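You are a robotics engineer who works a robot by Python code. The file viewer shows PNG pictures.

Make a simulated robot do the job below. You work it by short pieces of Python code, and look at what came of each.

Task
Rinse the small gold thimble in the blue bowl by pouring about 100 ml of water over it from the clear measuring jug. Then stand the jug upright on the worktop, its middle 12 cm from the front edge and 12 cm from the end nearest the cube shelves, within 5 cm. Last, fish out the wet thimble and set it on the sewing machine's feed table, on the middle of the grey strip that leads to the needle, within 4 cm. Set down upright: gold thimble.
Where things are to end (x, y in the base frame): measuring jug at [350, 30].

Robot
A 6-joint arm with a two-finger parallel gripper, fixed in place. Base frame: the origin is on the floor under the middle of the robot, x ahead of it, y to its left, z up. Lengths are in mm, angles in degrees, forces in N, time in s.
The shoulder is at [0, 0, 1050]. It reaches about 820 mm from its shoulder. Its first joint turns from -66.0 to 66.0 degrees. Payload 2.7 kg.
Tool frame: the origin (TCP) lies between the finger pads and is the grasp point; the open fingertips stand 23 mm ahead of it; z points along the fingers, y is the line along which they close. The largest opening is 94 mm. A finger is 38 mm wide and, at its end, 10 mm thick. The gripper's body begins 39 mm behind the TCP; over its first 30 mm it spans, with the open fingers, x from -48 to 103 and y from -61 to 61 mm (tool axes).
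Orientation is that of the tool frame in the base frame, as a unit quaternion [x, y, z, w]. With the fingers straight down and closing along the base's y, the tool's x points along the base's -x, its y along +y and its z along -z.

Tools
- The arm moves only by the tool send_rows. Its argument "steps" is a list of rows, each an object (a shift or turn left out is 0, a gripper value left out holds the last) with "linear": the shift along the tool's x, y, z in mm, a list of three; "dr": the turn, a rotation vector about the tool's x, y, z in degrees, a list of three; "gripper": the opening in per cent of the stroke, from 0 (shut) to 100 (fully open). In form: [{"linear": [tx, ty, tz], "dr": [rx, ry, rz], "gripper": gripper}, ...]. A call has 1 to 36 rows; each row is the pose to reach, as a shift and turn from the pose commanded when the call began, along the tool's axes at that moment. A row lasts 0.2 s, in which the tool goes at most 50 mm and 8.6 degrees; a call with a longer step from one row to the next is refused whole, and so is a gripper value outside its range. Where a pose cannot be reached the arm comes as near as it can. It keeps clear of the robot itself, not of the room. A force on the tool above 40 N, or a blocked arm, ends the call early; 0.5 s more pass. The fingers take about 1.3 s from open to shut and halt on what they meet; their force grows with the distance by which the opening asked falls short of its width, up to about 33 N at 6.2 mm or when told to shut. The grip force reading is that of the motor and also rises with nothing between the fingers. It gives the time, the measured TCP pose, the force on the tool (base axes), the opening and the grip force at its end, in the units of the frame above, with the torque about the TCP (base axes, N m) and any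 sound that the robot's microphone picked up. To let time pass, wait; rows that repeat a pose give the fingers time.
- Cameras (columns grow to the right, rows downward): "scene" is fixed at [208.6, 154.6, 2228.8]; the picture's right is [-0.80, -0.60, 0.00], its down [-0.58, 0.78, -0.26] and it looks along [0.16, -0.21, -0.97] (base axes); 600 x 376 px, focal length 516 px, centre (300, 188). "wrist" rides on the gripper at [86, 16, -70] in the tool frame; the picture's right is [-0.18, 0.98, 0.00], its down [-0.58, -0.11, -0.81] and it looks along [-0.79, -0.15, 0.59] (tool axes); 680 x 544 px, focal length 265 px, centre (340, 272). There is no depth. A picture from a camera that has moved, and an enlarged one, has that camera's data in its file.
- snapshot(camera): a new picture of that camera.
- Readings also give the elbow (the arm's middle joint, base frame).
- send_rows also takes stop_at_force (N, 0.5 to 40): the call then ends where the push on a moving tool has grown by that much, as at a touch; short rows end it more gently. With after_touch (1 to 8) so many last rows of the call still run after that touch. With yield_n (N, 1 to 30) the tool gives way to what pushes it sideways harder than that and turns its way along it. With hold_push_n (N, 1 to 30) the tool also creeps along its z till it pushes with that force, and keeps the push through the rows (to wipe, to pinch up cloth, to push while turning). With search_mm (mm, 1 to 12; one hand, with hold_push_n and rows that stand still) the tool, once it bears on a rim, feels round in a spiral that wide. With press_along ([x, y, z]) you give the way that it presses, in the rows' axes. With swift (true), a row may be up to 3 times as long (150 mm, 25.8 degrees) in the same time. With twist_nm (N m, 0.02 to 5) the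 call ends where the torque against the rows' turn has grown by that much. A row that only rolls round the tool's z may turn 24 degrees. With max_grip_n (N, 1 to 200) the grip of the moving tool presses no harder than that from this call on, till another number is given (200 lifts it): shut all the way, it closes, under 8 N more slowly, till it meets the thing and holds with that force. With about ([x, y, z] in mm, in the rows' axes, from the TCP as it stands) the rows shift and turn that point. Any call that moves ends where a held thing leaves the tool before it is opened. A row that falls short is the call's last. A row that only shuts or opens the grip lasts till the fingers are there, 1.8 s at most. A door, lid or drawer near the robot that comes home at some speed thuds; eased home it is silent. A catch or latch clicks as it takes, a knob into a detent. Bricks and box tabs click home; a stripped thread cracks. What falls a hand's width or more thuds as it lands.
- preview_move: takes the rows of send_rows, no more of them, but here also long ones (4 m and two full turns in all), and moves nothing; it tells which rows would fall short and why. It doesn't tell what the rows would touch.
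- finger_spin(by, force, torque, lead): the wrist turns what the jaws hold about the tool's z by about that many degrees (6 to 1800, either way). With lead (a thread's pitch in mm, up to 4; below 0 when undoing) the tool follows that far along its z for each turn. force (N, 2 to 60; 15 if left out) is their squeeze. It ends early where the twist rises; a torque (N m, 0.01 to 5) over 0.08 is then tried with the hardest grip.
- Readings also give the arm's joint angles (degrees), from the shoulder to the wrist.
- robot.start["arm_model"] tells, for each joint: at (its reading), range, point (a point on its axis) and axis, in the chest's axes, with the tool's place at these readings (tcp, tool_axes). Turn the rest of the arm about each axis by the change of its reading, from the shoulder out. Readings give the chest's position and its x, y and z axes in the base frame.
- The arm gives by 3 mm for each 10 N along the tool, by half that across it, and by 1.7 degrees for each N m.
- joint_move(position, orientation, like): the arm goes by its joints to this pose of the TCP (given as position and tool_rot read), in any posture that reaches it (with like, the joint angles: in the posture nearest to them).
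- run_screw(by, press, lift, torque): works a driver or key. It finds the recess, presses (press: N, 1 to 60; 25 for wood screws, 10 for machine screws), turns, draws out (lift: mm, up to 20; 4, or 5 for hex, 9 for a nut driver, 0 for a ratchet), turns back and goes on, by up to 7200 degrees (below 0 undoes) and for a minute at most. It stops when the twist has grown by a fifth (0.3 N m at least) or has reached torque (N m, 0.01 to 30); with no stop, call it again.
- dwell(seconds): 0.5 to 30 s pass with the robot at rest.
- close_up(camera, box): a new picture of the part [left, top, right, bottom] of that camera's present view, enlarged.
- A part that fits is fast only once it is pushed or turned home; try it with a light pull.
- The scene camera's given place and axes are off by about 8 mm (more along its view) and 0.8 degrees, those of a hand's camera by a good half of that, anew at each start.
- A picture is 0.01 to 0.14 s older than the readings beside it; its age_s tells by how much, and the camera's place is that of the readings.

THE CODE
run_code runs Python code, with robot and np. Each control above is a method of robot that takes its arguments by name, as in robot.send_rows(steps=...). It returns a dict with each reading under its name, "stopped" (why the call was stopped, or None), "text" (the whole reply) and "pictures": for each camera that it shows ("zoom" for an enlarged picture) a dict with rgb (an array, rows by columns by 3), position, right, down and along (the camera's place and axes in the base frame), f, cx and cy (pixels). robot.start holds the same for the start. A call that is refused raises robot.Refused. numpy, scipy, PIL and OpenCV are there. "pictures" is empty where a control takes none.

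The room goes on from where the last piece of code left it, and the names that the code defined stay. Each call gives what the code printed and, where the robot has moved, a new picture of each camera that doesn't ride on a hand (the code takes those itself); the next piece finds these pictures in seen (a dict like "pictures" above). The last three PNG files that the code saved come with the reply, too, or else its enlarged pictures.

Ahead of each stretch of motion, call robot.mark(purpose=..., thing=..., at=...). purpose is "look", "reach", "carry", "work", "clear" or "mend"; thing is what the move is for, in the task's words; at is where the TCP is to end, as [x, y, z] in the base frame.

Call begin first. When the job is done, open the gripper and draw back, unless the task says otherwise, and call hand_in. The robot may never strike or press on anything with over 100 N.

Request:
begin()

```text
The code runs in /workdir/runs/start0.
time: 0.0
position: [351.8, 179.3, 1229.2]
tool_rot: [0.0, 1.0, -0.001, 0.0]
force: [0.0, -0.2, 0.1]
ft_torque: [-0.02, 0.0, 0.01]
grip_width: 93.8
grasp_force: 0.1
joint angles: [-34.0, 8.0, 0.0, 80.1, 0.0, 91.9, 34.0]
elbow: [58.2, 43.5, 1362.1]
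chest position: [0.3, 0.1, 1049.6]
chest axes: [[1.0, 0.0, 0.0], [0.0, 1.0, 0.0], [0.0, 0.0, 1.0]]
at 0 s; pictures: scene
```

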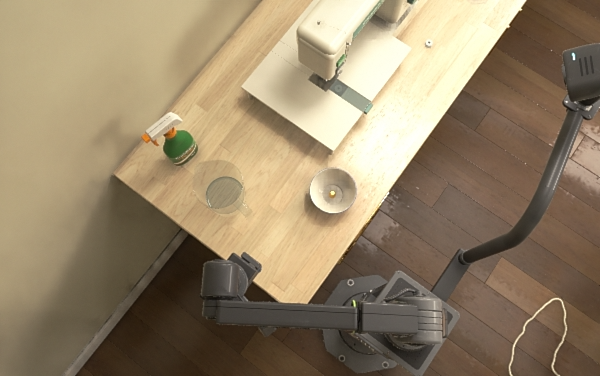

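```python
print(robot.start.keys())
for k,v in robot.start.items():
    if k!='pictures': print(k,v)
for k,v in robot.start['pictures'].items():
    print(k,{a:b for a,b in v.items() if a!='rgb'})
from PIL import Image
def save(p,name): Image.fromarray(np.asarray(p['rgb']).astype('uint8')).save(name)
r=robot.close_up(camera='scene',box=[170,130,290,230]); zj=r['pictures']['zoom']; save(zj,'a.png'); print({a:b for a,b in zj.items() if a!='rgb'}, zj['rgb'].shape)
r=robot.close_up(camera='scene',box=[290,155,380,225]); zb=r['pictures']['zoom']; save(zb,'b.png')
r=robot.snapshot(camera='wrist'); w0=r['pictures']['wrist']; save(w0,'c.png'); print({a:b for a,b in w0.items() if a!='rgb'})
```

```text
dict_keys(['stopped', 'text', 'time', 'position', 'tool_rot', 'force', 'ft_torque', 'grip_width', 'grasp_force', 'joint angles', 'elbow', 'chest position', 'chest axes', 'pictures', 'arm_model'])
stopped None
text time: 0.0
position: [351.8, 179.3, 1229.2]
tool_rot: [0.0, 1.0, -0.001, 0.0]
force: [0.0, -0.2, 0.1]
ft_torque: [-0.02, 0.0, 0.01]
grip_width: 93.8
grasp_force: 0.1
joint angles: [-34.0, 8.0, 0.0, 80.1, 0.0, 91.9, 34.0]
elbow: [58.2, 43.5, 1362.1]
chest position: [0.3, 0.1, 1049.6]
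chest axes: [[1.0, 0.0, 0.0], [0.0, 1.0, 0.0], [0.0, 0.0, 1.0]]
time 0.0
position [351.8, 179.3, 1229.2]
tool_rot [0.0, 1.0, -0.001, 0.0]
force [0.0, -0.2, 0.1]
ft_torque [-0.02, 0.0, 0.01]
grip_width 93.8
grasp_force 0.1
joint angles [-34.0, 8.0, 0.0, 80.1, 0.0, 91.9, 34.0]
elbow [58.2, 43.5, 1362.1]
chest position [0.3, 0.1, 1049.6]
chest axes [[1.0, 0.0, 0.0], [0.0, 1.0, 0.0], [0.0, 0.0, 1.0]]
arm_model {'at': [-34.01, 8.01, 0.0, 80.1, 0.02, 91.85, 34.01], 'range': [[-64.0, 64.0], [-84.0, 118.0], [0.0, 0.0], [2.0, 147.0], [-164.0, 164.0], [-115.0, 115.0], [-172.0, 172.0]], 'point': [[0.0, 0.0, -117.0], [0.0, 0.0, 0.0], [11.1, 7.5, 95.1], [60.1, 40.6, 312.9], [144.2, 97.3, 344.5], [351.7, 178.6, 351.7], [351.7, 178.7, 286.7]], 'axis': [[0.0, 0.0, -1.0], [-0.5593, 0.8289, 0.0], [0.0, 0.0, 0.0], [-0.5593, 0.8289, 0.0], [0.8285, 0.559, 0.0329], [-0.5593, 0.8289, 0.0003], [0.0003, 0.0006, -1.0]], 'slides': [False, False, False, False, False, False, False], 'tcp': [351.7, 178.8, 179.7], 'tool_axes': [[-1.0, -0.0001, -0.0003], [-0.0001, 1.0, 0.0006], [0.0003, 0.0006, -1.0]]}
scene {'position': array([ 208.6,  154.6, 2228.8]), 'right': array([-0.8026, -0.5965,  0.    ]), 'down': array([-0.576,  0.775, -0.26 ]), 'along': array([ 0.1551, -0.2086, -0.9656]), 'f': 516.5, 'cx': 300.0, 'cy': 188.0, 'age_s': 0.047}
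wrist {'position': array([ 266.1,  194.1, 1300. ]), 'right': array([1.845e-01, 9.828e-01, 2.000e-04]), 'down': array([ 0.5819, -0.1093,  0.8059]), 'along': array([ 0.7921, -0.1486, -0.5921]), 'f': 264.7, 'cx': 340.0, 'cy': 272.0, 'age_s': 0.027}
{'position': array([ 208.6,  154.6, 2228.8]), 'right': array([-0.8026, -0.5965,  0.    ]), 'down': array([-0.576,  0.775, -0.26 ]), 'along': array([ 0.1551, -0.2086, -0.9656]), 'f': 1942.1, 'cx': 563.2, 'cy': 218.1, 'age_s': 0.047} (376, 600, 3)
{'position': array([ 266.1,  194.1, 1300. ]), 'right': array([1.845e-01, 9.828e-01, 2.000e-04]), 'down': array([ 0.5819, -0.1093,  0.8059]), 'along': array([ 0.7921, -0.1486, -0.5921]), 'f': 264.7, 'cx': 340.0, 'cy': 272.0, 'age_s': 0.027}
at 0 s; pictures: a.png, b.png, c.png
```

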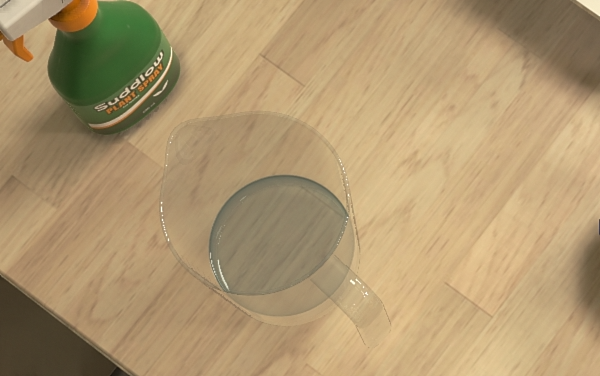

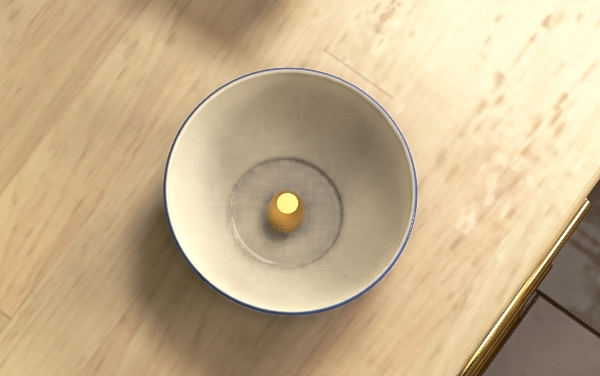

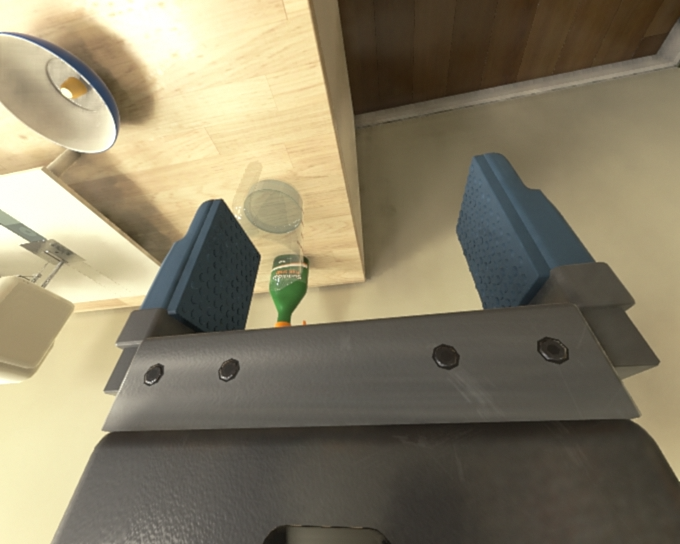

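```python
s0=robot.start['pictures']['scene']
def zoom(cam,box,name=None):
    p=robot.close_up(camera=cam,box=box)['pictures']['zoom']
    if name: save(p,name)
    return p
def ray(p,u,v):
    d=np.array(p['along'])+np.array(p['right'])*(u-p['cx'])/p['f']+np.array(p['down'])*(v-p['cy'])/p['f']
    return np.array(p['position'],float),d/np.linalg.norm(d)
def onz(p,u,v,z):
    o,d=ray(p,u,v); return o+d*(z-o[2])/d[2]
def proj(p,X):
    X=np.array(X,float)-p['position']
    z=X@p['along']
    return np.stack([p['cx']+p['f']*(X@p['right'])/z,p['cy']+p['f']*(X@p['down'])/z],-1)
def tri(*obs):
    A=np.zeros((3,3));b=np.zeros(3)
    rs=[ray(*o) for o in obs]
    for o,d in rs:
        M=np.eye(3)-np.outer(d,d);A+=M;b+=M@o
    X=np.linalg.solve(A,b)
    return X.round(1),[round(float(np.linalg.norm(np.cross(X-o,d))),1) for o,d in rs]
wj=zoom('wrist',[200,145,350,275],'a.png')
wb=zoom('wrist',[0,20,170,165],'b.png')
ws=zoom('wrist',[0,160,190,320],'c.png')
print(tri((s0,332.5,193),(w0,67,92)))
print(tri((s0,112,176),(w0,365,280)))
print(tri((s0,333,150),(w0,41,168)))
```

```text
(array([ 338.7, -168.4,  919.9]), [3.8, 3.8])
(array([846.6, 147. , 900.9]), [5.6, 5.6])
(array([ 399.9, -251.1,  966.8]), [3.7, 3.7])
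at 0 s; pictures: a.png, b.png, c.png
```

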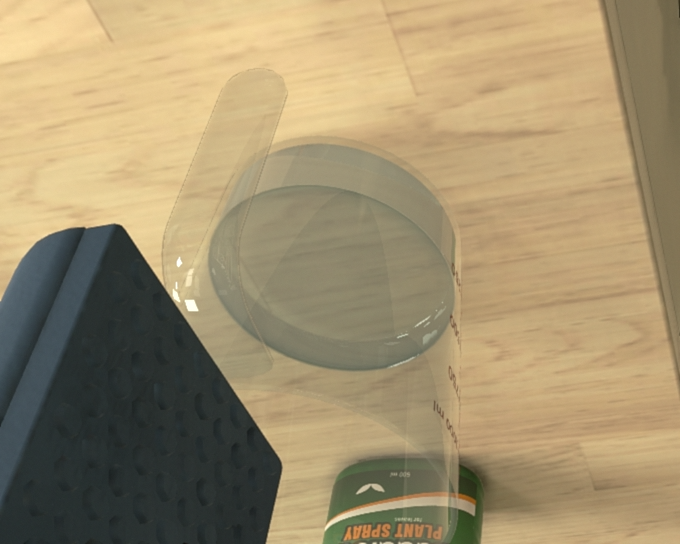

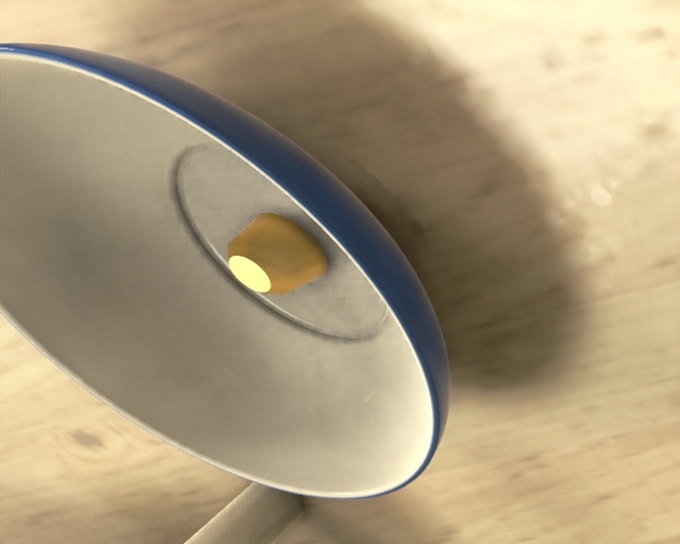

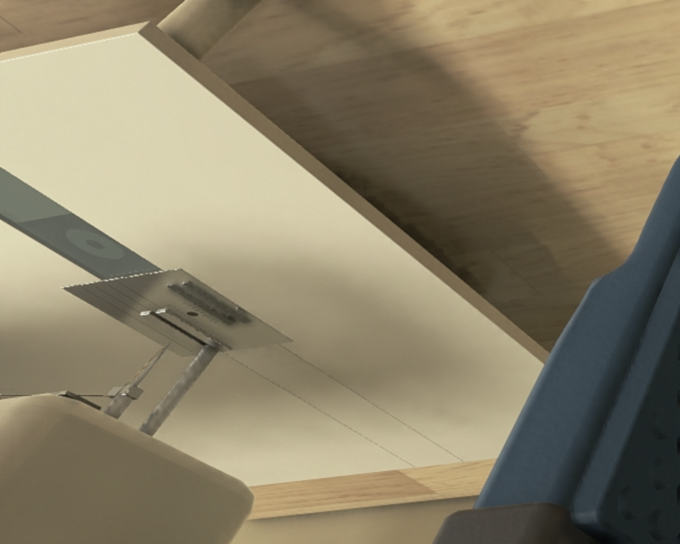

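```python
zs=zoom('scene',[285,45,405,125],'a.png')
zs2=zoom('scene',[220,0,460,160],'b.png')
zc=zoom('scene',[90,140,350,320],'c.png')
for u,v in [(112,176),(283,303),(307,303),(526,0),(388,193)]: print(onz(s0,u,v,900))
for u,v in [(365,280),(308,0),(85,303)]: print(onz(w0,u,v,900))
```

```text
[846.46689268 141.46274371 900.        ]
[277.7590971  133.29324635 900.        ]
[229.34004991  97.30774716 900.        ]
[ 229.30521362 -992.23793155  900.        ]
[ 226.13995357 -260.91248743  900.        ]
[848.85597935 152.47325914 900.        ]
[314.49927811 150.41812273 900.        ]
[ 814.3987052  -696.16847886  900.        ]
at 0 s; pictures: a.png, b.png, c.png
```

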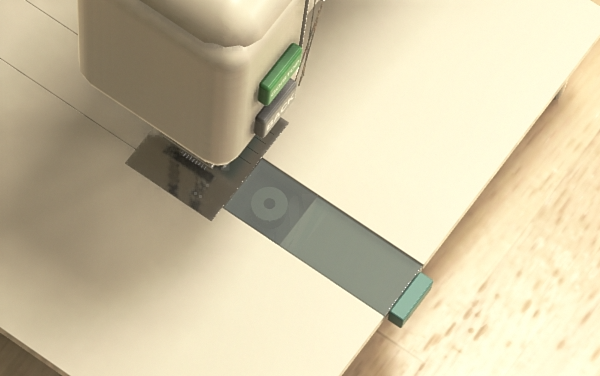

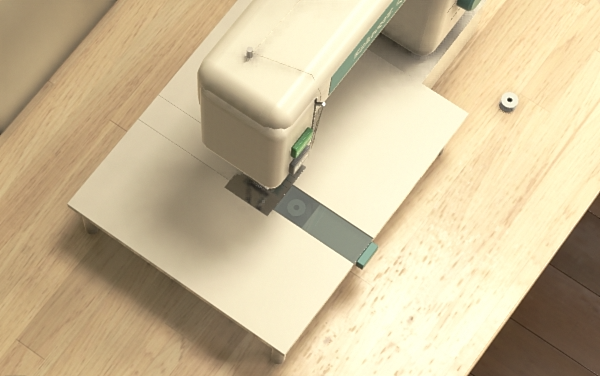

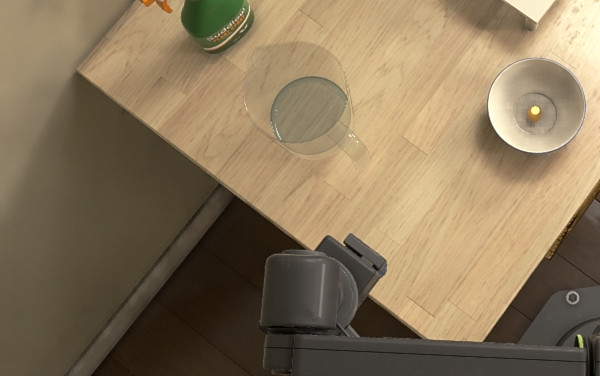

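```python
import cv2
def avgzoom(cam,box,n=6):
    ps=[zoom(cam,box) for _ in range(n)]
    p=dict(ps[0]); p['rgb']=np.mean([q['rgb'].astype(float) for q in ps],0); return p
def up(p,k=2):
    q=dict(p); q['rgb']=cv2.resize(np.asarray(p['rgb'],np.float32),None,fx=k,fy=k,interpolation=cv2.INTER_CUBIC).clip(0,255)
    q['f']=p['f']*k;q['cx']=p['cx']*k;q['cy']=p['cy']*k; return q
def enh(p,g=2.5):
    q=dict(p); a=np.asarray(p['rgb'],np.float32); b=cv2.GaussianBlur(a,(0,0),25); q['rgb']=(b+(a-b)*g).clip(0,255); return q
J1=enh(up(avgzoom('scene',[180,150,275,228])));save(J1,'a.png')
J2=enh(up(avgzoom('wrist',[205,150,335,290])));save(J2,'b.png')
```

```text
at 0 s; pictures: a.png, b.png
```

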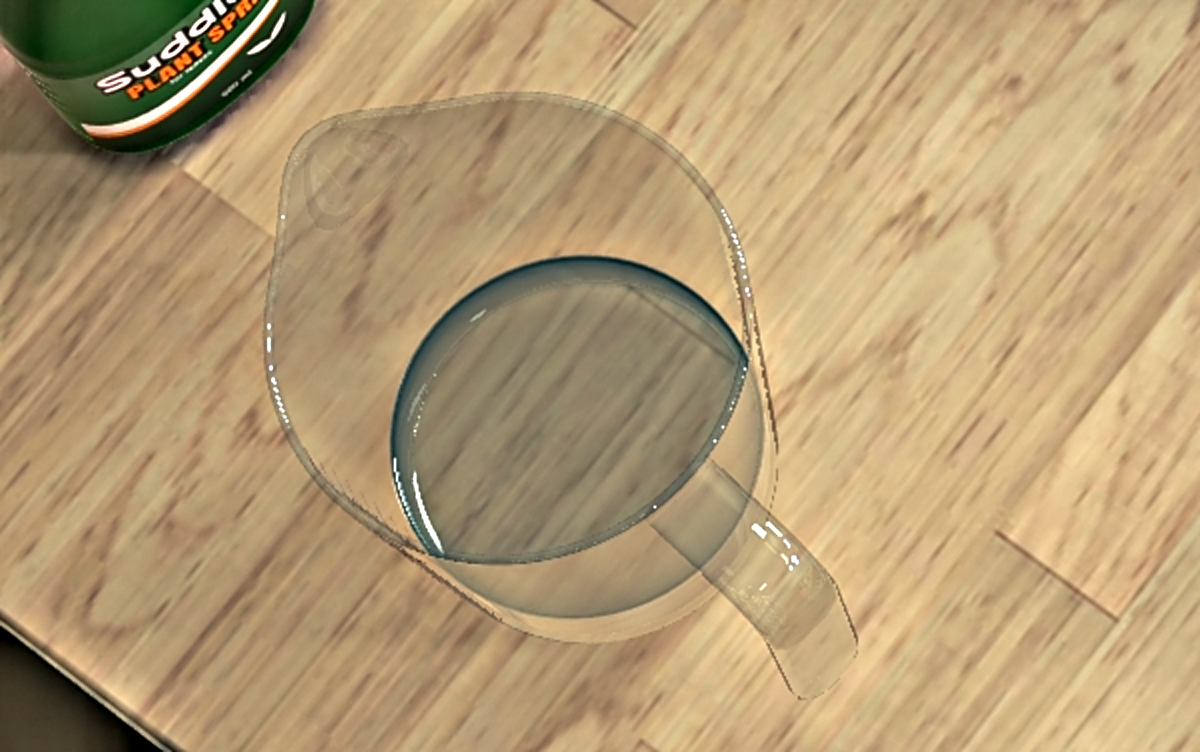

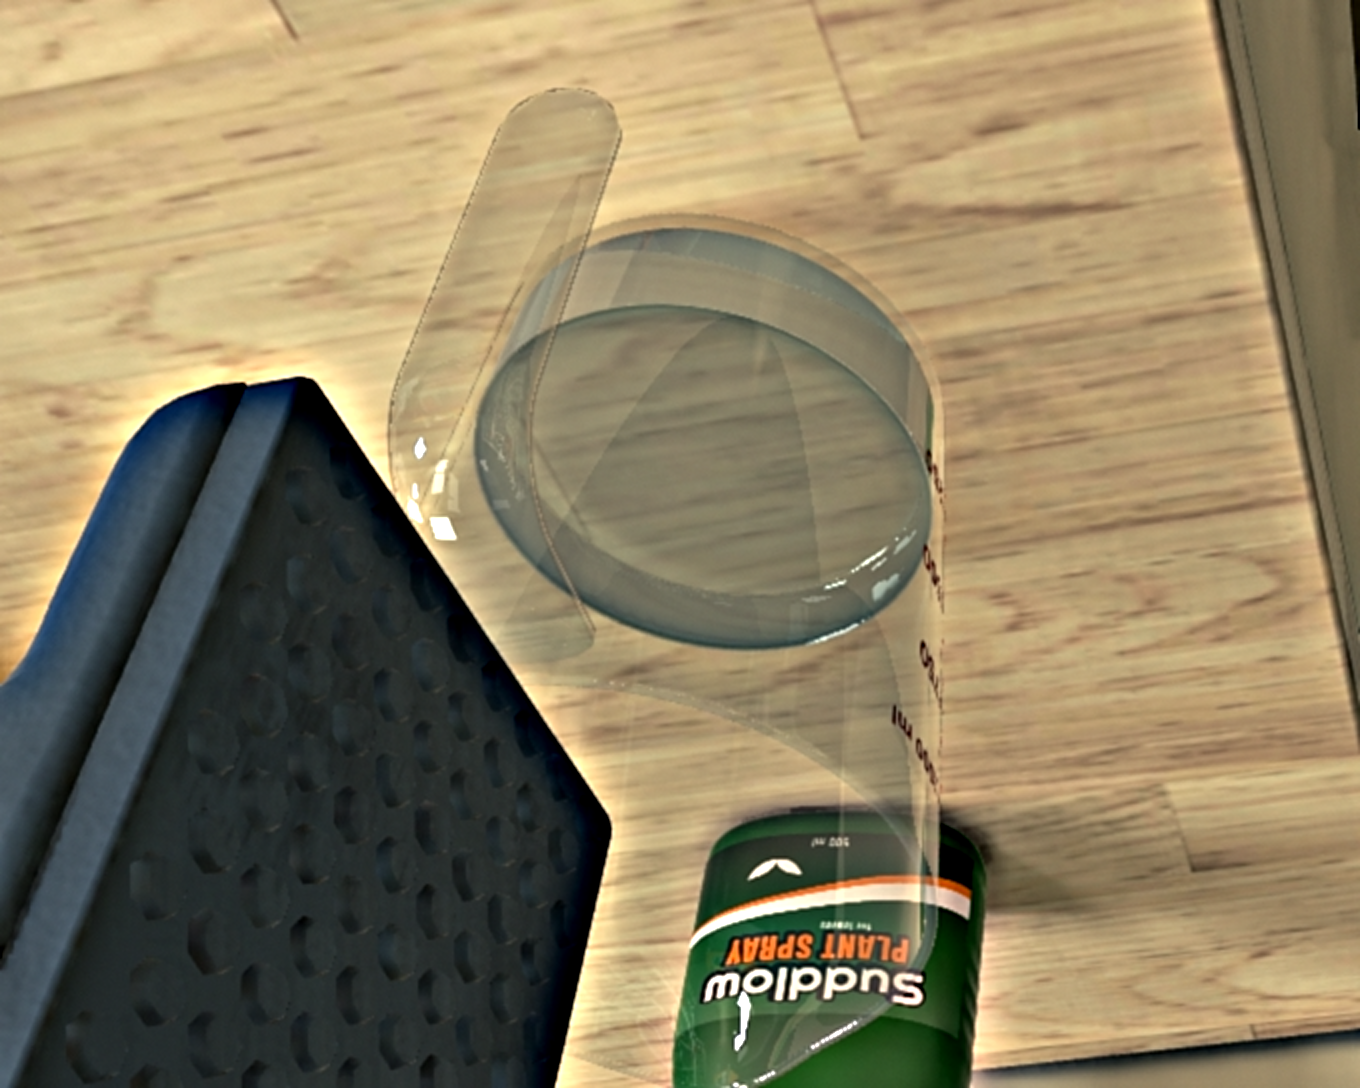

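```python
def tiles(cam,boxes,n=2): return [avgzoom(cam,b,n) for b in boxes]
ST=tiles('scene',[[u,v,u+120,v+75] for u in range(100,440,100) for v in range(0,300,60)])
WT0=tiles('wrist',[[u,v,u+150,v+120] for u in range(0,300,125) for v in range(0,300,100)])
X0,X1,Y0,Y1=200,880,-600,180
def ortho(ts,z,res=1.0,box=None):
    x0,x1,y0,y1=box or (X0,X1,Y0,Y1)
    ys=np.arange(y1,y0,-res); xs=np.arange(x1,x0,-res)
    G=np.stack(list(np.meshgrid(xs,ys,indexing='ij'))+[np.full((len(xs),len(ys)),z)],-1)
    out=np.zeros(G.shape,np.float32); W=np.zeros(G.shape[:2],np.float32)
    for p in ts:
        uv=proj(p,G).astype(np.float32); h,w=p['rgb'].shape[:2]
        wt=np.minimum(np.minimum(uv[...,0],w-uv[...,0]),np.minimum(uv[...,1],h-uv[...,1])).clip(0,None)*(((G-p['position'])@p['along'])>0)
        im=cv2.remap(cv2.GaussianBlur(np.asarray(p['rgb'],np.float32),(0,0),0.7),uv[...,0]-.5,uv[...,1]-.5,cv2.INTER_LINEAR)
        out+=im*wt[...,None];W+=wt
    return out/np.maximum(W,1e-6)[...,None]
Os=ortho(ST,900);Ow=ortho(WT0,900)
Image.fromarray(np.hstack([Os,Ow]).astype('uint8')).save('a.png')
```

```text
at 0 s; pictures: a.png
```

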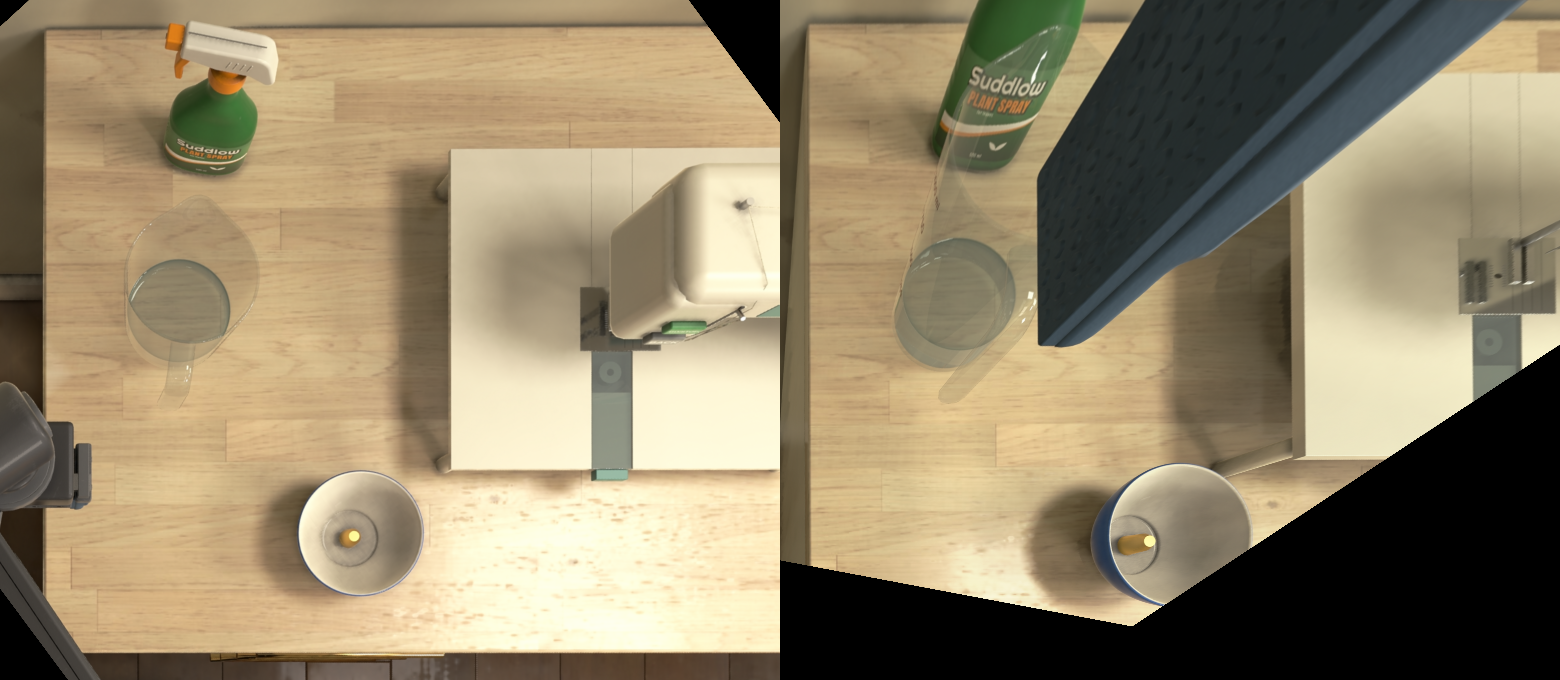

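```python
from scipy.spatial.transform import Rotation as Rot
from scipy.optimize import least_squares
def hp(a):
    g=np.log(a.mean(-1)+5).astype(np.float32); return cv2.GaussianBlur(g,(0,0),0.8)-cv2.GaussianBlur(g,(0,0),5)
def match(Oa,Ob,thr=0.7,h=18,s=22,step=20):
    A,B=hp(Oa),hp(Ob);out=[]
    for i in range(h+s,A.shape[0]-h-s,step):
        for j in range(h+s,A.shape[1]-h-s,step):
            T=A[i-h:i+h+1,j-h:j+h+1]
            if T.std()>0.04 or T.std()<0.004: continue
            R=cv2.matchTemplate(B[i-h-s:i+h+s+1,j-h-s:j+h+s+1],T,cv2.TM_CCOEFF_NORMED)
            a,b=np.unravel_index(R.argmax(),R.shape)
            if R[a,b]<thr or a in(0,2*s) or b in (0,2*s): continue
            da=.5*(R[a-1,b]-R[a+1,b])/(R[a-1,b]-2*R[a,b]+R[a+1,b]);db=.5*(R[a,b-1]-R[a,b+1])/(R[a,b-1]-2*R[a,b]+R[a,b+1])
            out.append([X1-i,Y1-j,X1-(i+a+da-s),Y1-(j+b+db-s),R[a,b]])
    return np.array(out)
M0=match(Os,Ow); M0=M0[(M0[:,1]<112)&(M0[:,0]<825)&(M0[:,0]>250)]
print(len(M0)); print(np.c_[M0[:,:2],M0[:,2:4]-M0[:,:2],M0[:,4]].round(1)[::4])
```

```text
179
[[ 8.20e+02  1.00e+02  5.40e+00  1.53e+01  9.00e-01]
 [ 8.00e+02  1.00e+02  4.90e+00  1.57e+01  1.00e+00]
 [ 7.80e+02  1.00e+02  4.50e+00  1.62e+01  9.00e-01]
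 [ 7.60e+02  1.00e+02  3.90e+00  1.58e+01  1.00e+00]
 [ 7.40e+02  1.00e+02  3.60e+00  1.53e+01  9.00e-01]
 [ 7.20e+02  1.00e+02  2.90e+00  1.57e+01  1.00e+00]
 [ 7.00e+02  1.00e+02  2.40e+00  1.54e+01  9.00e-01]
 [ 6.80e+02  1.00e+02  1.90e+00  1.56e+01  1.00e+00]
 [ 6.80e+02 -6.00e+01  2.00e+00  1.20e+01  9.00e-01]
 [ 6.40e+02  1.00e+02  1.00e+00  1.55e+01  1.00e+00]
 [ 6.20e+02  1.00e+02  2.00e-01  1.51e+01  1.00e+00]
 [ 6.00e+02  0.00e+00  2.07e+01 -1.90e+00  8.00e-01]
 [ 5.80e+02 -2.00e+01  5.80e+00  3.20e+00  7.00e-01]
 [ 5.60e+02  8.00e+01 -1.40e+00  1.41e+01  9.00e-01]
 [ 5.40e+02  1.00e+02 -2.10e+00  1.54e+01  1.00e+00]
 [ 5.40e+02 -2.00e+02 -1.50e+00  6.00e+00  9.00e-01]
 [ 5.20e+02  8.00e+01 -2.60e+00  1.38e+01  1.00e+00]
 [ 5.20e+02 -1.80e+02 -2.30e+00  6.40e+00  9.00e-01]
 [ 5.00e+02  1.00e+02 -3.10e+00  1.48e+01  1.00e+00]
 [ 5.00e+02 -6.00e+01 -3.00e+00  9.50e+00  9.00e-01]
 [ 5.00e+02 -1.40e+02 -2.90e+00  7.80e+00  9.00e-01]
 [ 5.00e+02 -2.20e+02 -2.60e+00  6.10e+00  9.00e-01]
 [ 4.80e+02  4.00e+01 -3.90e+00  1.34e+01  9.00e-01]
 [ 4.80e+02 -1.00e+02 -3.40e+00  8.20e+00  9.00e-01]
 [ 4.80e+02 -1.80e+02 -3.40e+00  6.20e+00  9.00e-01]
 [ 4.60e+02  8.00e+01 -4.10e+00  1.42e+01  8.00e-01]
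 [ 4.60e+02  0.00e+00 -4.10e+00  1.14e+01  9.00e-01]
 [ 4.60e+02 -8.00e+01 -4.10e+00  8.70e+00  1.00e+00]
 [ 4.60e+02 -1.60e+02 -4.10e+00  6.70e+00  1.00e+00]
 [ 4.60e+02 -2.40e+02 -3.80e+00  4.40e+00  9.00e-01]
 [ 4.40e+02  0.00e+00 -4.90e+00  1.15e+01  9.00e-01]
 [ 4.40e+02 -8.00e+01 -4.80e+00  9.40e+00  9.00e-01]
 [ 4.40e+02 -1.60e+02 -4.60e+00  7.30e+00  8.00e-01]
 [ 4.20e+02  4.00e+01 -5.40e+00  1.27e+01  9.00e-01]
 [ 4.20e+02 -4.00e+01 -5.20e+00  1.01e+01  9.00e-01]
 [ 4.20e+02 -1.20e+02 -5.30e+00  7.50e+00  8.00e-01]
 [ 4.00e+02  0.00e+00 -5.90e+00  1.13e+01  9.00e-01]
 [ 3.80e+02  6.00e+01 -6.80e+00  1.32e+01  9.00e-01]
 [ 3.80e+02 -2.00e+01 -6.80e+00  1.07e+01  8.00e-01]
 [ 3.80e+02 -2.00e+02 -4.00e+00  1.90e+00  7.00e-01]
 [ 3.60e+02  2.00e+01 -7.20e+00  1.12e+01  9.00e-01]
 [ 3.60e+02 -8.00e+01 -6.90e+00  9.40e+00  7.00e-01]
 [ 3.40e+02  0.00e+00 -7.80e+00  1.20e+01  8.00e-01]
 [ 3.00e+02 -3.00e+02 -8.00e+00 -1.89e+01  8.00e-01]
 [ 2.60e+02  4.00e+01 -1.60e+01 -3.10e+00  1.00e+00]]
at 0 s; pictures: none, as the robot has not moved
```

```python
np.set_printoptions(suppress=True,precision=2,linewidth=150)
def corr(p,c):
    q=dict(p); B=np.array([p['right'],p['down'],p['along']]).T
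    U,_,Vt=np.linalg.svd(B);B=U@Vt
    q['position']=np.array(p['position'])+B@c[:3]
    B2=B@Rot.from_rotvec(np.radians(c[3:6])).as_matrix()
    q['right'],q['down'],q['along']=B2.T; return q
def onzv(p,uv,z):
    uv=np.atleast_2d(np.array(uv,float))
    d=p['along']+np.outer((uv[:,0]-p['cx'])/p['f'],p['right'])+np.outer((uv[:,1]-p['cy'])/p['f'],p['down'])
    return p['position']+d*((z-p['position'][2])/d[:,2])[:,None]
def P3(xy,z=900): xy=np.atleast_2d(xy); return np.c_[xy,np.full(len(xy),z)]
pairs=[(s0,'s',proj(s0,P3(M0[:,:2])),w0,'w',proj(w0,P3(M0[:,2:4])))]
# edges seen in the scene top view
e_end=proj(s0,P3([[845,180-46],[520,180-46]])); e_front=proj(s0,P3([[880-653,80],[880-653,-580]]))
def res(x):
    c={'s':x[:6],'w':x[6:12]};z=x[12];r=[]
    for pa,ka,ua,pb,kb,ub in pairs:
        d=(onzv(corr(pa,c[ka]),ua,z)-onzv(corr(pb,c[kb]),ub,z))[:,:2]/0.4
        n=np.linalg.norm(d,axis=1,keepdims=True)+1e-9
        r+=list((d/n*np.sqrt(np.log1p(n**2))).ravel())
    r+=list(x[:6]/[5,5,9,.5,.5,.5])+list(x[6:12]/[3,3,4,.3,.3,.3])+[(z-900)/15]
    r+=list((onzv(corr(s0,c['s']),e_end,z)[:,1]-150)/4)+list((onzv(corr(s0,c['s']),e_front,z)[:,0]-230)/4)
    return np.array(r)
sol=least_squares(res,np.r_[np.zeros(12),900]); cal=sol.x
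print(cal,np.sqrt(np.diag(np.linalg.inv(sol.jac.T@sol.jac))),np.median(np.abs(sol.fun)))
S=lambda p:corr(p,cal[:6]); W=lambda p:corr(p,cal[6:12])
print(onzv(S(s0),e_end,cal[12]),onzv(S(s0),e_front,cal[12]))
print('thimble top',tri((S(zb),287.5,203),(W(wb),250,273.5)))
print('feed corner',tri((S(zs2),285,352),(W(ws),141,33)))
print('bobbin',tri((S(zs),269,204),(W(ws),94,243)))
print('plate corner',tri((S(zs),212,220),(W(ws),180,268)),tri((S(zs),125,163),(W(ws),293,341)))
```

```text
[ -1.25   2.79   2.42  -0.47  -0.31  -0.15  -1.08   2.51   6.53  -0.14   0.09   0.01 916.88] [4.41 4.42 8.48 0.22 0.21 0.21 2.13 2.65 2.85 0.07 0.16 0.14 5.48] 0.2893823179852891
[[833.34 151.42 916.88]
 [513.51 150.16 916.88]] [[ 225.22   95.88  916.88]
 [ 227.67 -550.59  916.88]]
thimble top (array([ 338.6, -146.3,  944.8]), [0.2, 0.2])
feed corner (array([ 398.5, -229.1,  984.9]), [0.1, 0.1])
bobbin (array([ 487.2, -373.7,  984.8]), [0.6, 0.6])
plate corner (array([ 506.5, -345.5,  988. ]), [0.1, 0.1]) (array([ 565.5, -344.3,  988.4]), [0.3, 0.3])
at 0 s; pictures: none, as the robot has not moved
```

```python
def fitcirc(obs,x0,zfix=None):
    def r(x):
        o=[]
        for p,uv in obs:
            P=onzv(p,uv,x[2] if zfix is None else zfix); o+=list(np.hypot(P[:,0]-x[0],P[:,1]-x[1])-x[3])
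        return o
    s=least_squares(r,x0); return s.x.round(1),round(float(np.std(s.fun)),2)
def jugfit():
    print('water',fitcirc([(S(J1),[(580,255),(391,440),(440,318),(700,300),(600,618),(764,430),(430,550),(720,555)]),(W(J2),[(665,305),(476,430),(760,649),(931,510),(540,570),(830,356),(540,332),(870,618)])],[565,20,950,50]))
    print('rim',fitcirc([(S(J1),[(560,94),(650,128),(722,205),(752,300),(712,460),(650,520),(500,565),(380,535),(300,460),(265,350)]),(W(J2),[(600,680),(700,700),(800,745),(890,815),(937,900)])],[565,20,1050,58]))
    print('base',fitcirc([(S(J1),[(600,643),(500,620),(777,450),(690,615)]),(W(J2),[(680,213),(800,238),(880,295),(930,365),(610,225)])],[565,20,915,50]))
    print('handle foot',tri((S(J1),832,680),(W(J2),567,92)))
    print('handle root +y',tri((S(J1),650,524),(W(J2),594,640)))
    print('bowl',fitcirc([(S(zb),[(290,68),(164,190),(290,315),(418,190),(200,103),(380,279)]),(W(wb),[(10,49),(200,124),(350,258),(438,420),(330,497),(150,437),(0,315)])],[340,-150,970,58]))
    print('bowl floor',fitcirc([(S(zb),[(286,158),(343,213),(286,268),(230,213)]),(W(wb),[(176,185),(350,338),(210,255),(195,146),(387,312)])],[340,-150,920,28]))
jugfit()
for z in (1040,1050,1060): print(onzv(S(J1),[(308,130),(650,524),(712,461)],z))
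```

```text
water (array([553.8,  23.6, 948.5,  49.3]), 0.41)
rim (array([ 553.7,   23.9, 1061.5,   59.4]), 0.36)
base (array([552.5,  24.1, 919.2,  48.8]), 0.2)
handle foot (array([459.5,  34.7, 947.7]), [0.3, 0.3])
handle root +y (array([ 498.7,   41.2, 1050.6]), [0.4, 0.4])
bowl (array([ 338.4, -145.9,  972.4,   59.1]), 0.63)
bowl floor (array([ 338.3, -147.1,  923.7,   27.2]), 0.23)
[[ 632.49   12.33 1040.  ]
 [ 501.11   39.84 1040.  ]
 [ 498.84   18.39 1040.  ]]
[[ 628.92   13.55 1050.  ]
 [ 498.64   40.83 1050.  ]
 [ 496.39   19.56 1050.  ]]
[[ 625.34   14.77 1060.  ]
 [ 496.17   41.82 1060.  ]
 [ 493.94   20.73 1060.  ]]
at 0 s; pictures: none, as the robot has not moved
```

```python
JC=np.array([553.7,23.8,918]); ja=np.radians(-6.7)
def jugaxes(a): return np.array([np.cos(a),np.sin(a),0]),np.array([-np.sin(a),np.cos(a),0])
def onside(p,uvs,off):
    ex,ey=jugaxes(ja);o=[]
    for u,v in uvs:
        c,d=ray(p,u,v);t=(off-(c-JC)@ey)/(d@ey);X=c+t*d-JC;o.append([X@ex,X[2]])
    return np.array(o).round(1)
print(onside(W(J2),[(620,135),(590,240),(560,330),(535,400),(530,470),(545,540),(594,630)],10.7))
print(onside(W(J2),[(500,130),(450,250),(400,380),(388,430),(400,500)],-10.7))
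AM=robot.start['arm_model']; CH=np.array(robot.start['chest position'])
def fk(q,full=False):
    R=np.eye(3);t=np.zeros(3);pts=[]
    for i in range(7):
        a=np.array(AM['axis'][i]);p=np.array(AM['point'][i]);pts.append(R@p+t+CH)
        if not a.any(): continue
        Ri=Rot.from_rotvec(a/np.linalg.norm(a)*np.radians(q[i]-AM['at'][i])).as_matrix()
        t=R@(p-Ri@p)+t;R=R@Ri
    T=R@np.array(AM['tool_axes']).T
    return (R@AM['tcp']+t+CH,T,np.array(pts)) if full else (R@AM['tcp']+t+CH,T)
IDX=[0,1,3,4,5,6];RG=np.array(AM['range'])[IDX]
def ik(p,R,q0):
    def r(x):
        q=np.zeros(7);q[IDX]=x;pp,RR=fk(q);return np.r_[pp-p,200*Rot.from_matrix(RR@R.T).as_rotvec()]
    s=least_squares(r,np.clip(np.array(q0)[IDX],RG[:,0]+.01,RG[:,1]-.01),bounds=(RG[:,0],RG[:,1]));q=np.zeros(7);q[IDX]=s.x
    return q,float(np.linalg.norm(s.fun))
def ori(yaw,pitch):
    # fingers point along yaw, pitch degrees below level; tool y level
    a,b=np.radians([yaw,pitch]);ex,ey=jugaxes(a);z=ex*np.cos(b)-np.array([0,0,np.sin(b)]);return np.array([np.cross(ey,z),ey,z]).T
q0=robot.start['joint angles']
print(ori(0,90))
for pit in (20,30,40,50):
  for flip in (0,1):
    F=np.diag([-1,-1,1]) if flip else np.eye(3)
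    print(pit,flip,'grasp',ik(np.array([465,34,1010]),ori(-6.7,pit)@F,q0))
    for yaw in (-45,-70,-90):
        ex,ey=jugaxes(np.radians(yaw))
        print('   ',yaw,'place',ik(np.array([350,30,1010])-ex*90,ori(yaw,pit)@F,q0),'pour',ik(np.array([338,-146,1150])-ex*90,ori(yaw,pit+78)@F,q0))
```

```text
[[-92.5  40.8]
 [-92.1  71.6]
 [-92.9  97.5]
 [-94.  116.6]
 [-89.7 128.1]
 [-79.6 133.2]
 [-56.4 130.2]]
[[-94.9  40.7]
 [-96.6  78.8]
 [-97.2 113.8]
 [-95.8 124.2]
 [-87.1 130.6]]
[[-1. -0.  0.]
 [ 0.  1.  0.]
 [-0.  0. -1.]]
20 0 grasp (array([-17.27,  20.13,   0.  , 127.97,  34.84, -41.93, -18.72]), 2.6615769259224767e-13)
    -45 place (array([-52.99,  15.12,   0.  , 147.  , -74.52,  73.85, 161.05]), 8.483557170898035) pour (array([  9.8 ,  -7.42,   0.  , 110.77,   4.64,  83.22,  34.39]), 1.566652854833741e-13)
    -70 place (array([-49.53,  26.5 ,   0.  , 126.58, -55.22,  84.53, 156.7 ]), 1.7763562061465295e-13) pour (array([  6.43,  -4.02,   0.  , 107.02,   7.26,  80.65,  62.16]), 1.4406657218931566e-11)
    -90 place (array([-43.35,  35.86,   0.  , 108.34, -43.38,  95.73, 154.7 ]), 9.122944161120676e-12) pour (array([  5.37,  -0.26,   0.  , 102.94,   8.14,  78.19,  82.91]), 1.1576666367882027e-12)
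20 1 grasp (array([  -2.94,   19.54,    0.  ,  135.07, -164.  ,   45.01,   -8.04]), 8.45323145314036)
    -45 place (array([-52.99,  15.13,   0.  , 147.  , -74.53,  73.85, -18.93]), 8.432976981871569) pour (array([   9.78,   -7.43,    0.  ,  110.77,    4.64,   83.22, -145.59]), 7.109528983377605e-12)
    -70 place (array([-49.53,  26.52,   0.  , 126.56, -55.22,  84.53, -23.3 ]), 1.2463731181704663e-11) pour (array([   6.42,   -4.02,    0.  ,  107.02,    7.26,   80.65, -117.82]), 7.198824125938728e-12)
    -90 place (array([-43.34,  35.88,   0.  , 108.32, -43.38,  95.73, -25.3 ]), 7.725264306688235e-12) pour (array([  5.36,  -0.25,   0.  , 102.93,   8.14,  78.19, -97.08]), 1.4311347435895658e-12)
30 0 grasp (array([-15.13,  17.05,   0.  , 123.35,  46.96, -26.15, -32.53]), 3.909539407635834e-13)
    -45 place (array([-51.03,   9.34,   0.  , 147.  , -70.52,  65.42, 153.38]), 6.0465370804180845) pour (array([ 12.82,  -2.38,   0.  , 106.22,   9.48,  91.51,  31.16]), 1.848229739323928e-13)
    -70 place (array([-48.22,  22.  ,   0.  , 126.85, -51.41,  77.51, 152.19]), 3.962071185978342e-11) pour (array([ 11.09,  -0.57,   0.  , 103.44,  15.37,  86.77,  56.74]), 1.455319283228144e-13)
    -90 place (array([-42.41,  31.63,   0.  , 109.33, -39.76,  88.82, 152.29]), 3.694982430395309e-13) pour (array([ 10.44,   1.46,   0.  , 100.84,  17.9 ,  81.49,  76.3 ]), 2.0849989888764417e-11)
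30 1 grasp (array([  -1.4 ,   16.33,    0.  ,  132.42, -164.  ,   29.26,   -9.94]), 2.85754927724185)
    -45 place (array([-51.03,   9.35,   0.  , 147.  , -70.53,  65.42, -26.6 ]), 6.0010210940212385) pour (array([  12.8 ,   -2.38,    0.  ,  106.22,    9.48,   91.51, -148.83]), 3.797016028841752e-11)
    -70 place (array([-48.22,  22.02,   0.  , 126.84, -51.41,  77.51, -27.81]), 5.364750782823661e-12) pour (array([  11.08,   -0.57,    0.  ,  103.43,   15.37,   86.77, -123.24]), 2.513268618292535e-13)
    -90 place (array([-42.41,  31.65,   0.  , 109.32, -39.76,  88.82, -27.71]), 3.260279603283909e-12) pour (array([  10.43,    1.47,    0.  ,  100.83,   17.9 ,   81.49, -103.68]), 1.2626404214616896e-13)
40 0 grasp (array([  -0.75,   14.69,    0.  ,  129.32, -157.26,   14.88,  162.77]), 3.7143344707547446e-13)
    -45 place (array([-48.37,   4.21,   0.  , 147.  , -65.21,  57.28, 144.99]), 1.2134947328515993) pour (array([ 15.3 ,   2.59,   0.  , 102.31,  13.64,  99.6 ,  29.05]), 4.928986298368344e-14)
    -70 place (array([-46.29,  17.87,   0.  , 126.95, -46.68,  70.74, 146.83]), 4.825387500565045e-13) pour (array([ 15.21,   3.1 ,   0.  , 100.46,  22.6 ,  93.21,  52.71]), 3.6853994737505894e-13)
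    -90 place (array([-40.99,  27.48,   0.  , 110.5 , -35.74,  81.88, 149.32]), 3.084933648267287e-13) pour (array([15.24,  3.63,  0.  , 99.25, 27.02, 85.61, 70.63]), 7.72813253545301e-14)
40 1 grasp (array([  -0.77,   14.69,    0.  ,  129.33, -157.24,   14.9 ,  -17.24]), 5.460133498213213e-13)
    -45 place (array([-48.37,   4.23,   0.  , 147.  , -65.22,  57.27, -34.99]), 1.1732262733429104) pour (array([  15.29,    2.59,    0.  ,  102.31,   13.65,   99.6 , -150.93]), 2.617370033652088e-13)
    -70 place (array([-46.29,  17.88,   0.  , 126.93, -46.68,  70.74, -33.17]), 1.8467694291394605e-12) pour (array([  15.19,    3.1 ,    0.  ,  100.45,   22.6 ,   93.21, -127.27]), 2.1476890288316208e-13)
    -90 place (array([-40.99,  27.5 ,   0.  , 110.48, -35.74,  81.87, -30.68]), 4.033945669771047e-12) pour (array([  15.22,    3.63,    0.  ,   99.23,   27.02,   85.61, -109.36]), 1.2226820722635044e-13)
50 0 grasp (array([  -5.09,   14.2 ,    0.  ,  128.86, -108.01,    7.93,  117.27]), 2.2278045420679886e-13)
    -45 place (array([-45.29,   0.82,   0.  , 145.29, -56.22,  50.65, 133.86]), 5.786657198250628e-12) pour (array([ 17.32,   7.4 ,   0.  ,  99.09,  17.44, 107.39,  27.83]), 2.861860085347167e-13)
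    -70 place (array([-43.77,  14.23,   0.  , 126.78, -40.72,  64.37, 140.32]), 2.0207410215988807e-13) pour (array([18.71,  6.88,  0.  , 98.11, 29.17, 99.67, 49.88]), 3.0691289776385157e-13)
    -90 place (array([-39.09,  23.53,   0.  , 111.76, -31.11,  74.96, 145.58]), 1.1302664660129437e-13) pour (array([19.56,  6.15,  0.  , 98.18, 35.46, 90.26, 65.92]), 2.750418766947476e-13)
50 1 grasp (array([  -5.1 ,   14.21,    0.  ,  128.86, -108.05,    7.94,  -62.69]), 5.869349656795424e-12)
    -45 place (array([-45.3 ,   0.83,   0.  , 145.28, -56.22,  50.65, -46.13]), 2.759816521807446e-13) pour (array([  17.3 ,    7.4 ,    0.  ,   99.09,   17.45,  107.39, -152.15]), 2.9730482721351176e-13)
    -70 place (array([-43.78,  14.25,   0.  , 126.76, -40.72,  64.37, -39.67]), 1.1259780826589428e-12) pour (array([  18.7 ,    6.88,    0.  ,   98.11,   29.17,   99.67, -130.11]), 2.7436477043239275e-13)
    -90 place (array([-39.08,  23.55,   0.  , 111.74, -31.11,  74.96, -34.42]), 3.862579282245228e-12) pour (array([  19.55,    6.16,    0.  ,   98.17,   35.46,   90.26, -114.07]), 8.601300364918592e-12)
at 0 s; pictures: none, as the robot has not moved
```

```python
for pit in (55,60,65,70):
    q,e=ik(np.array([461,34.6,1020]),ori(-6.7,pit),q0);print(pit,'grasp',q.round(),round(e,1), 'lift',ik(np.array([455,34.6,1060]),ori(-10,pit),q)[0].round())
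    for yaw in (-45,-60,-75):
        ex,ey=jugaxes(np.radians(yaw))
        a,e=ik(np.array([350,30,1020])-ex*93,ori(yaw,pit),q0);b,f=ik(np.array([338,-146,1152])-ex*90,ori(yaw,pit+80),q0)
        print('   ',yaw,'place',a.round(),round(e,1),'pour',b.round(),round(f,1))
# jug volume model
H=144;g=np.mgrid[-60:76:1.5,-60:60:1.5,3.75:H:1.5].reshape(3,-1).T
def rin(z,phi): return 47.5+(58-47.5)*z/H+13.5*np.clip((z/H-.7)/.3,0,1)**1.5*np.clip(1-np.abs(phi)/.7,0,1)**1.6
ins=g[np.hypot(g[:,0],g[:,1])<rin(g[:,2],np.arctan2(g[:,1],g[:,0]))]
print('full',len(ins)*1.5**3/1e3,'at 30.5',(ins[:,2]<30.5).sum()*1.5**3/1e3)
def vol(t,head=0):
    t=np.radians(t);return ((ins[:,2]*np.cos(t)-ins[:,0]*np.sin(t))<H*np.cos(t)-71.5*np.sin(t)+head).sum()*1.5**3/1e3
for t in range(50,82,2): print(t,round(vol(t)),round(vol(t,3)))
```

```text
55 grasp [-12.  13.   0. 125. -52.  13.  67.] 0.0 lift [-14.   9.   0. 121. -39.  22.  57.]
    -45 place [-45.  -2.   0. 143. -48.  50. 125.] 0.0 pour [ 18.  11.   0.  97.  20. 113.  28.] 0.0
    -60 place [-44.   6.   0. 133. -41.  58. 132.] 0.0 pour [ 20.  10.   0.  97.  29. 109.  41.] 0.0
    -75 place [-42.  14.   0. 122. -34.  66. 137.] 0.0 pour [ 21.   9.   0.  97.  36. 102.  53.] 0.0
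60 grasp [-13.  15.   0. 119. -29.  20.  45.] 0.0 lift [-14.  10.   0. 116. -26.  28.  45.]
    -45 place [-43.  -3.   0. 141. -42.  48. 118.] 0.0 pour [ 19.  12.   0.  97.  22. 115.  27.] 5.6
    -60 place [-42.   5.   0. 132. -36.  56. 127.] 0.0 pour [ 21.  12.   0.  96.  31. 112.  40.] 0.0
    -75 place [-40.  13.   0. 122. -30.  63. 134.] 0.0 pour [ 23.  11.   0.  96.  39. 105.  52.] 0.0
65 grasp [-13.  16.   0. 114. -18.  27.  34.] 0.0 lift [-14.  12.   0. 112. -18.  35.  36.]
    -45 place [-41.  -3.   0. 140. -35.  47. 111.] 0.0 pour [ 20.  13.   0.  98.  23. 115.  27.] 18.3
    -60 place [-41.   4.   0. 131. -31.  54. 121.] 0.0 pour [ 22.  14.   0.  95.  34. 115.  40.] 0.5
    -75 place [-39.  11.   0. 122. -26.  60. 130.] 0.0 pour [ 24.  13.   0.  96.  42. 108.  51.] 0.0
70 grasp [-13.  18.   0. 110. -12.  34.  28.] 0.0 lift [-13.  14.   0. 107. -12.  41.  31.]
    -45 place [-38.  -3.   0. 138. -28.  46. 103.] 0.0 pour [ 20.  14.   0.  99.  25. 115.  27.] 31.0
    -60 place [-38.   4.   0. 130. -25.  52. 115.] 0.0 pour [ 23.  15.   0.  96.  36. 115.  40.] 11.8
    -75 place [-37.  10.   0. 121. -22.  58. 125.] 0.0 pour [ 25.  14.   0.  95.  45. 111.  50.] 0.0
full 1249.21575 at 30.5 201.25125
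50 459 501
52 411 452
54 363 403
56 316 356
58 273 309
60 231 266
62 192 225
64 157 187
66 124 152
68 94 119
70 68 90
72 46 63
74 27 42
76 13 23
78 4 10
80 0 2
at 0 s; pictures: none, as the robot has not moved
```

```python
from scipy.spatial.transform import Slerp
st={'p':np.array(robot.start['position'],float),'R':Rot.from_quat(robot.start['tool_rot']).as_matrix(),'g':100.0,'r':robot.start}
def rows_for(poses):
    rows=[]
    for p,R,gp in poses:
        row={'linear':(st['R'].T@(np.array(p)-st['p'])).tolist(),'dr':np.degrees(Rot.from_matrix(st['R'].T@R).as_rotvec()).tolist()}
        if gp is not None: row['gripper']=float(gp)
        rows.append(row)
    return rows
def meas(r=None):
    r=r or st['r'];return np.array(r['position'],float),Rot.from_quat(r['tool_rot']).as_matrix()
def run(poses,**kw):
    r=robot.send_rows(steps=rows_for(poses),**kw);st['r']=r
    if r['stopped']: st['p'],st['R']=meas(r)
    else: st['p'],st['R']=np.array(poses[-1][0],float),poses[-1][1]
    for x in poses:
        if x[2] is not None: st['g']=x[2]
    print(r['text']);p,R=meas(r);print('err',(p-st['p']).round(1),np.degrees(Rot.from_matrix(R@st['R'].T).as_rotvec()).round(2));return r
ease=lambda t:t*t*(3-2*t)
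def line(p,R=None,n=8,g=None,p0=None,R0=None):
    p0=st['p'] if p0 is None else np.array(p0,float);R0=st['R'] if R0 is None else R0;R=R0 if R is None else R
    sl=Slerp([0,1],Rot.from_matrix([R0,R]))
    return [(p0+(np.array(p)-p0)*ease(t),sl(ease(t)).as_matrix(),g) for t in np.arange(1,n+1)/n]
ex,ey=jugaxes(ja);Rg=ori(np.degrees(ja),60);Pg=JC-93*ex+[0,0,100]
pre=Pg-80*Rg[:,2]
path=line(pre,Rg,9,g=65)
print(robot.preview_move(steps=rows_for(path))['text'])
robot.mark(purpose='reach',thing='measuring jug',at=Pg.tolist())
r=run(path)
w1=robot.snapshot(camera='wrist')['pictures']['wrist'];W1=enh(up(avgzoom('wrist',[0,0,680,544],4)),2);save(W1,'a.png')
```

```text
every row is in reach
time: 2.4
position: [419.3, 37.5, 1087.5]
tool_rot: [0.055, 0.965, -0.014, 0.257]
force: [0.4, -0.3, -0.2]
ft_torque: [0.03, -0.02, -0.01]
grip_width: 60.9
grasp_force: 0.0
joint angles: [-15.8, 2.0, 0.0, 120.1, -21.0, 31.6, 37.8]
elbow: [36.7, 12.2, 1366.2]
joints allow a turn about the tool's z of: [130.0, -210.0]
chest position: [0.3, 0.1, 1049.6]
chest axes: [[1.0, 0.0, 0.0], [0.0, 1.0, 0.0], [0.0, 0.0, 1.0]]
err [-2.3 -1.8  0.2] [0.09 0.17 0.2 ]
at 2 s; pictures: scene, a.png
```

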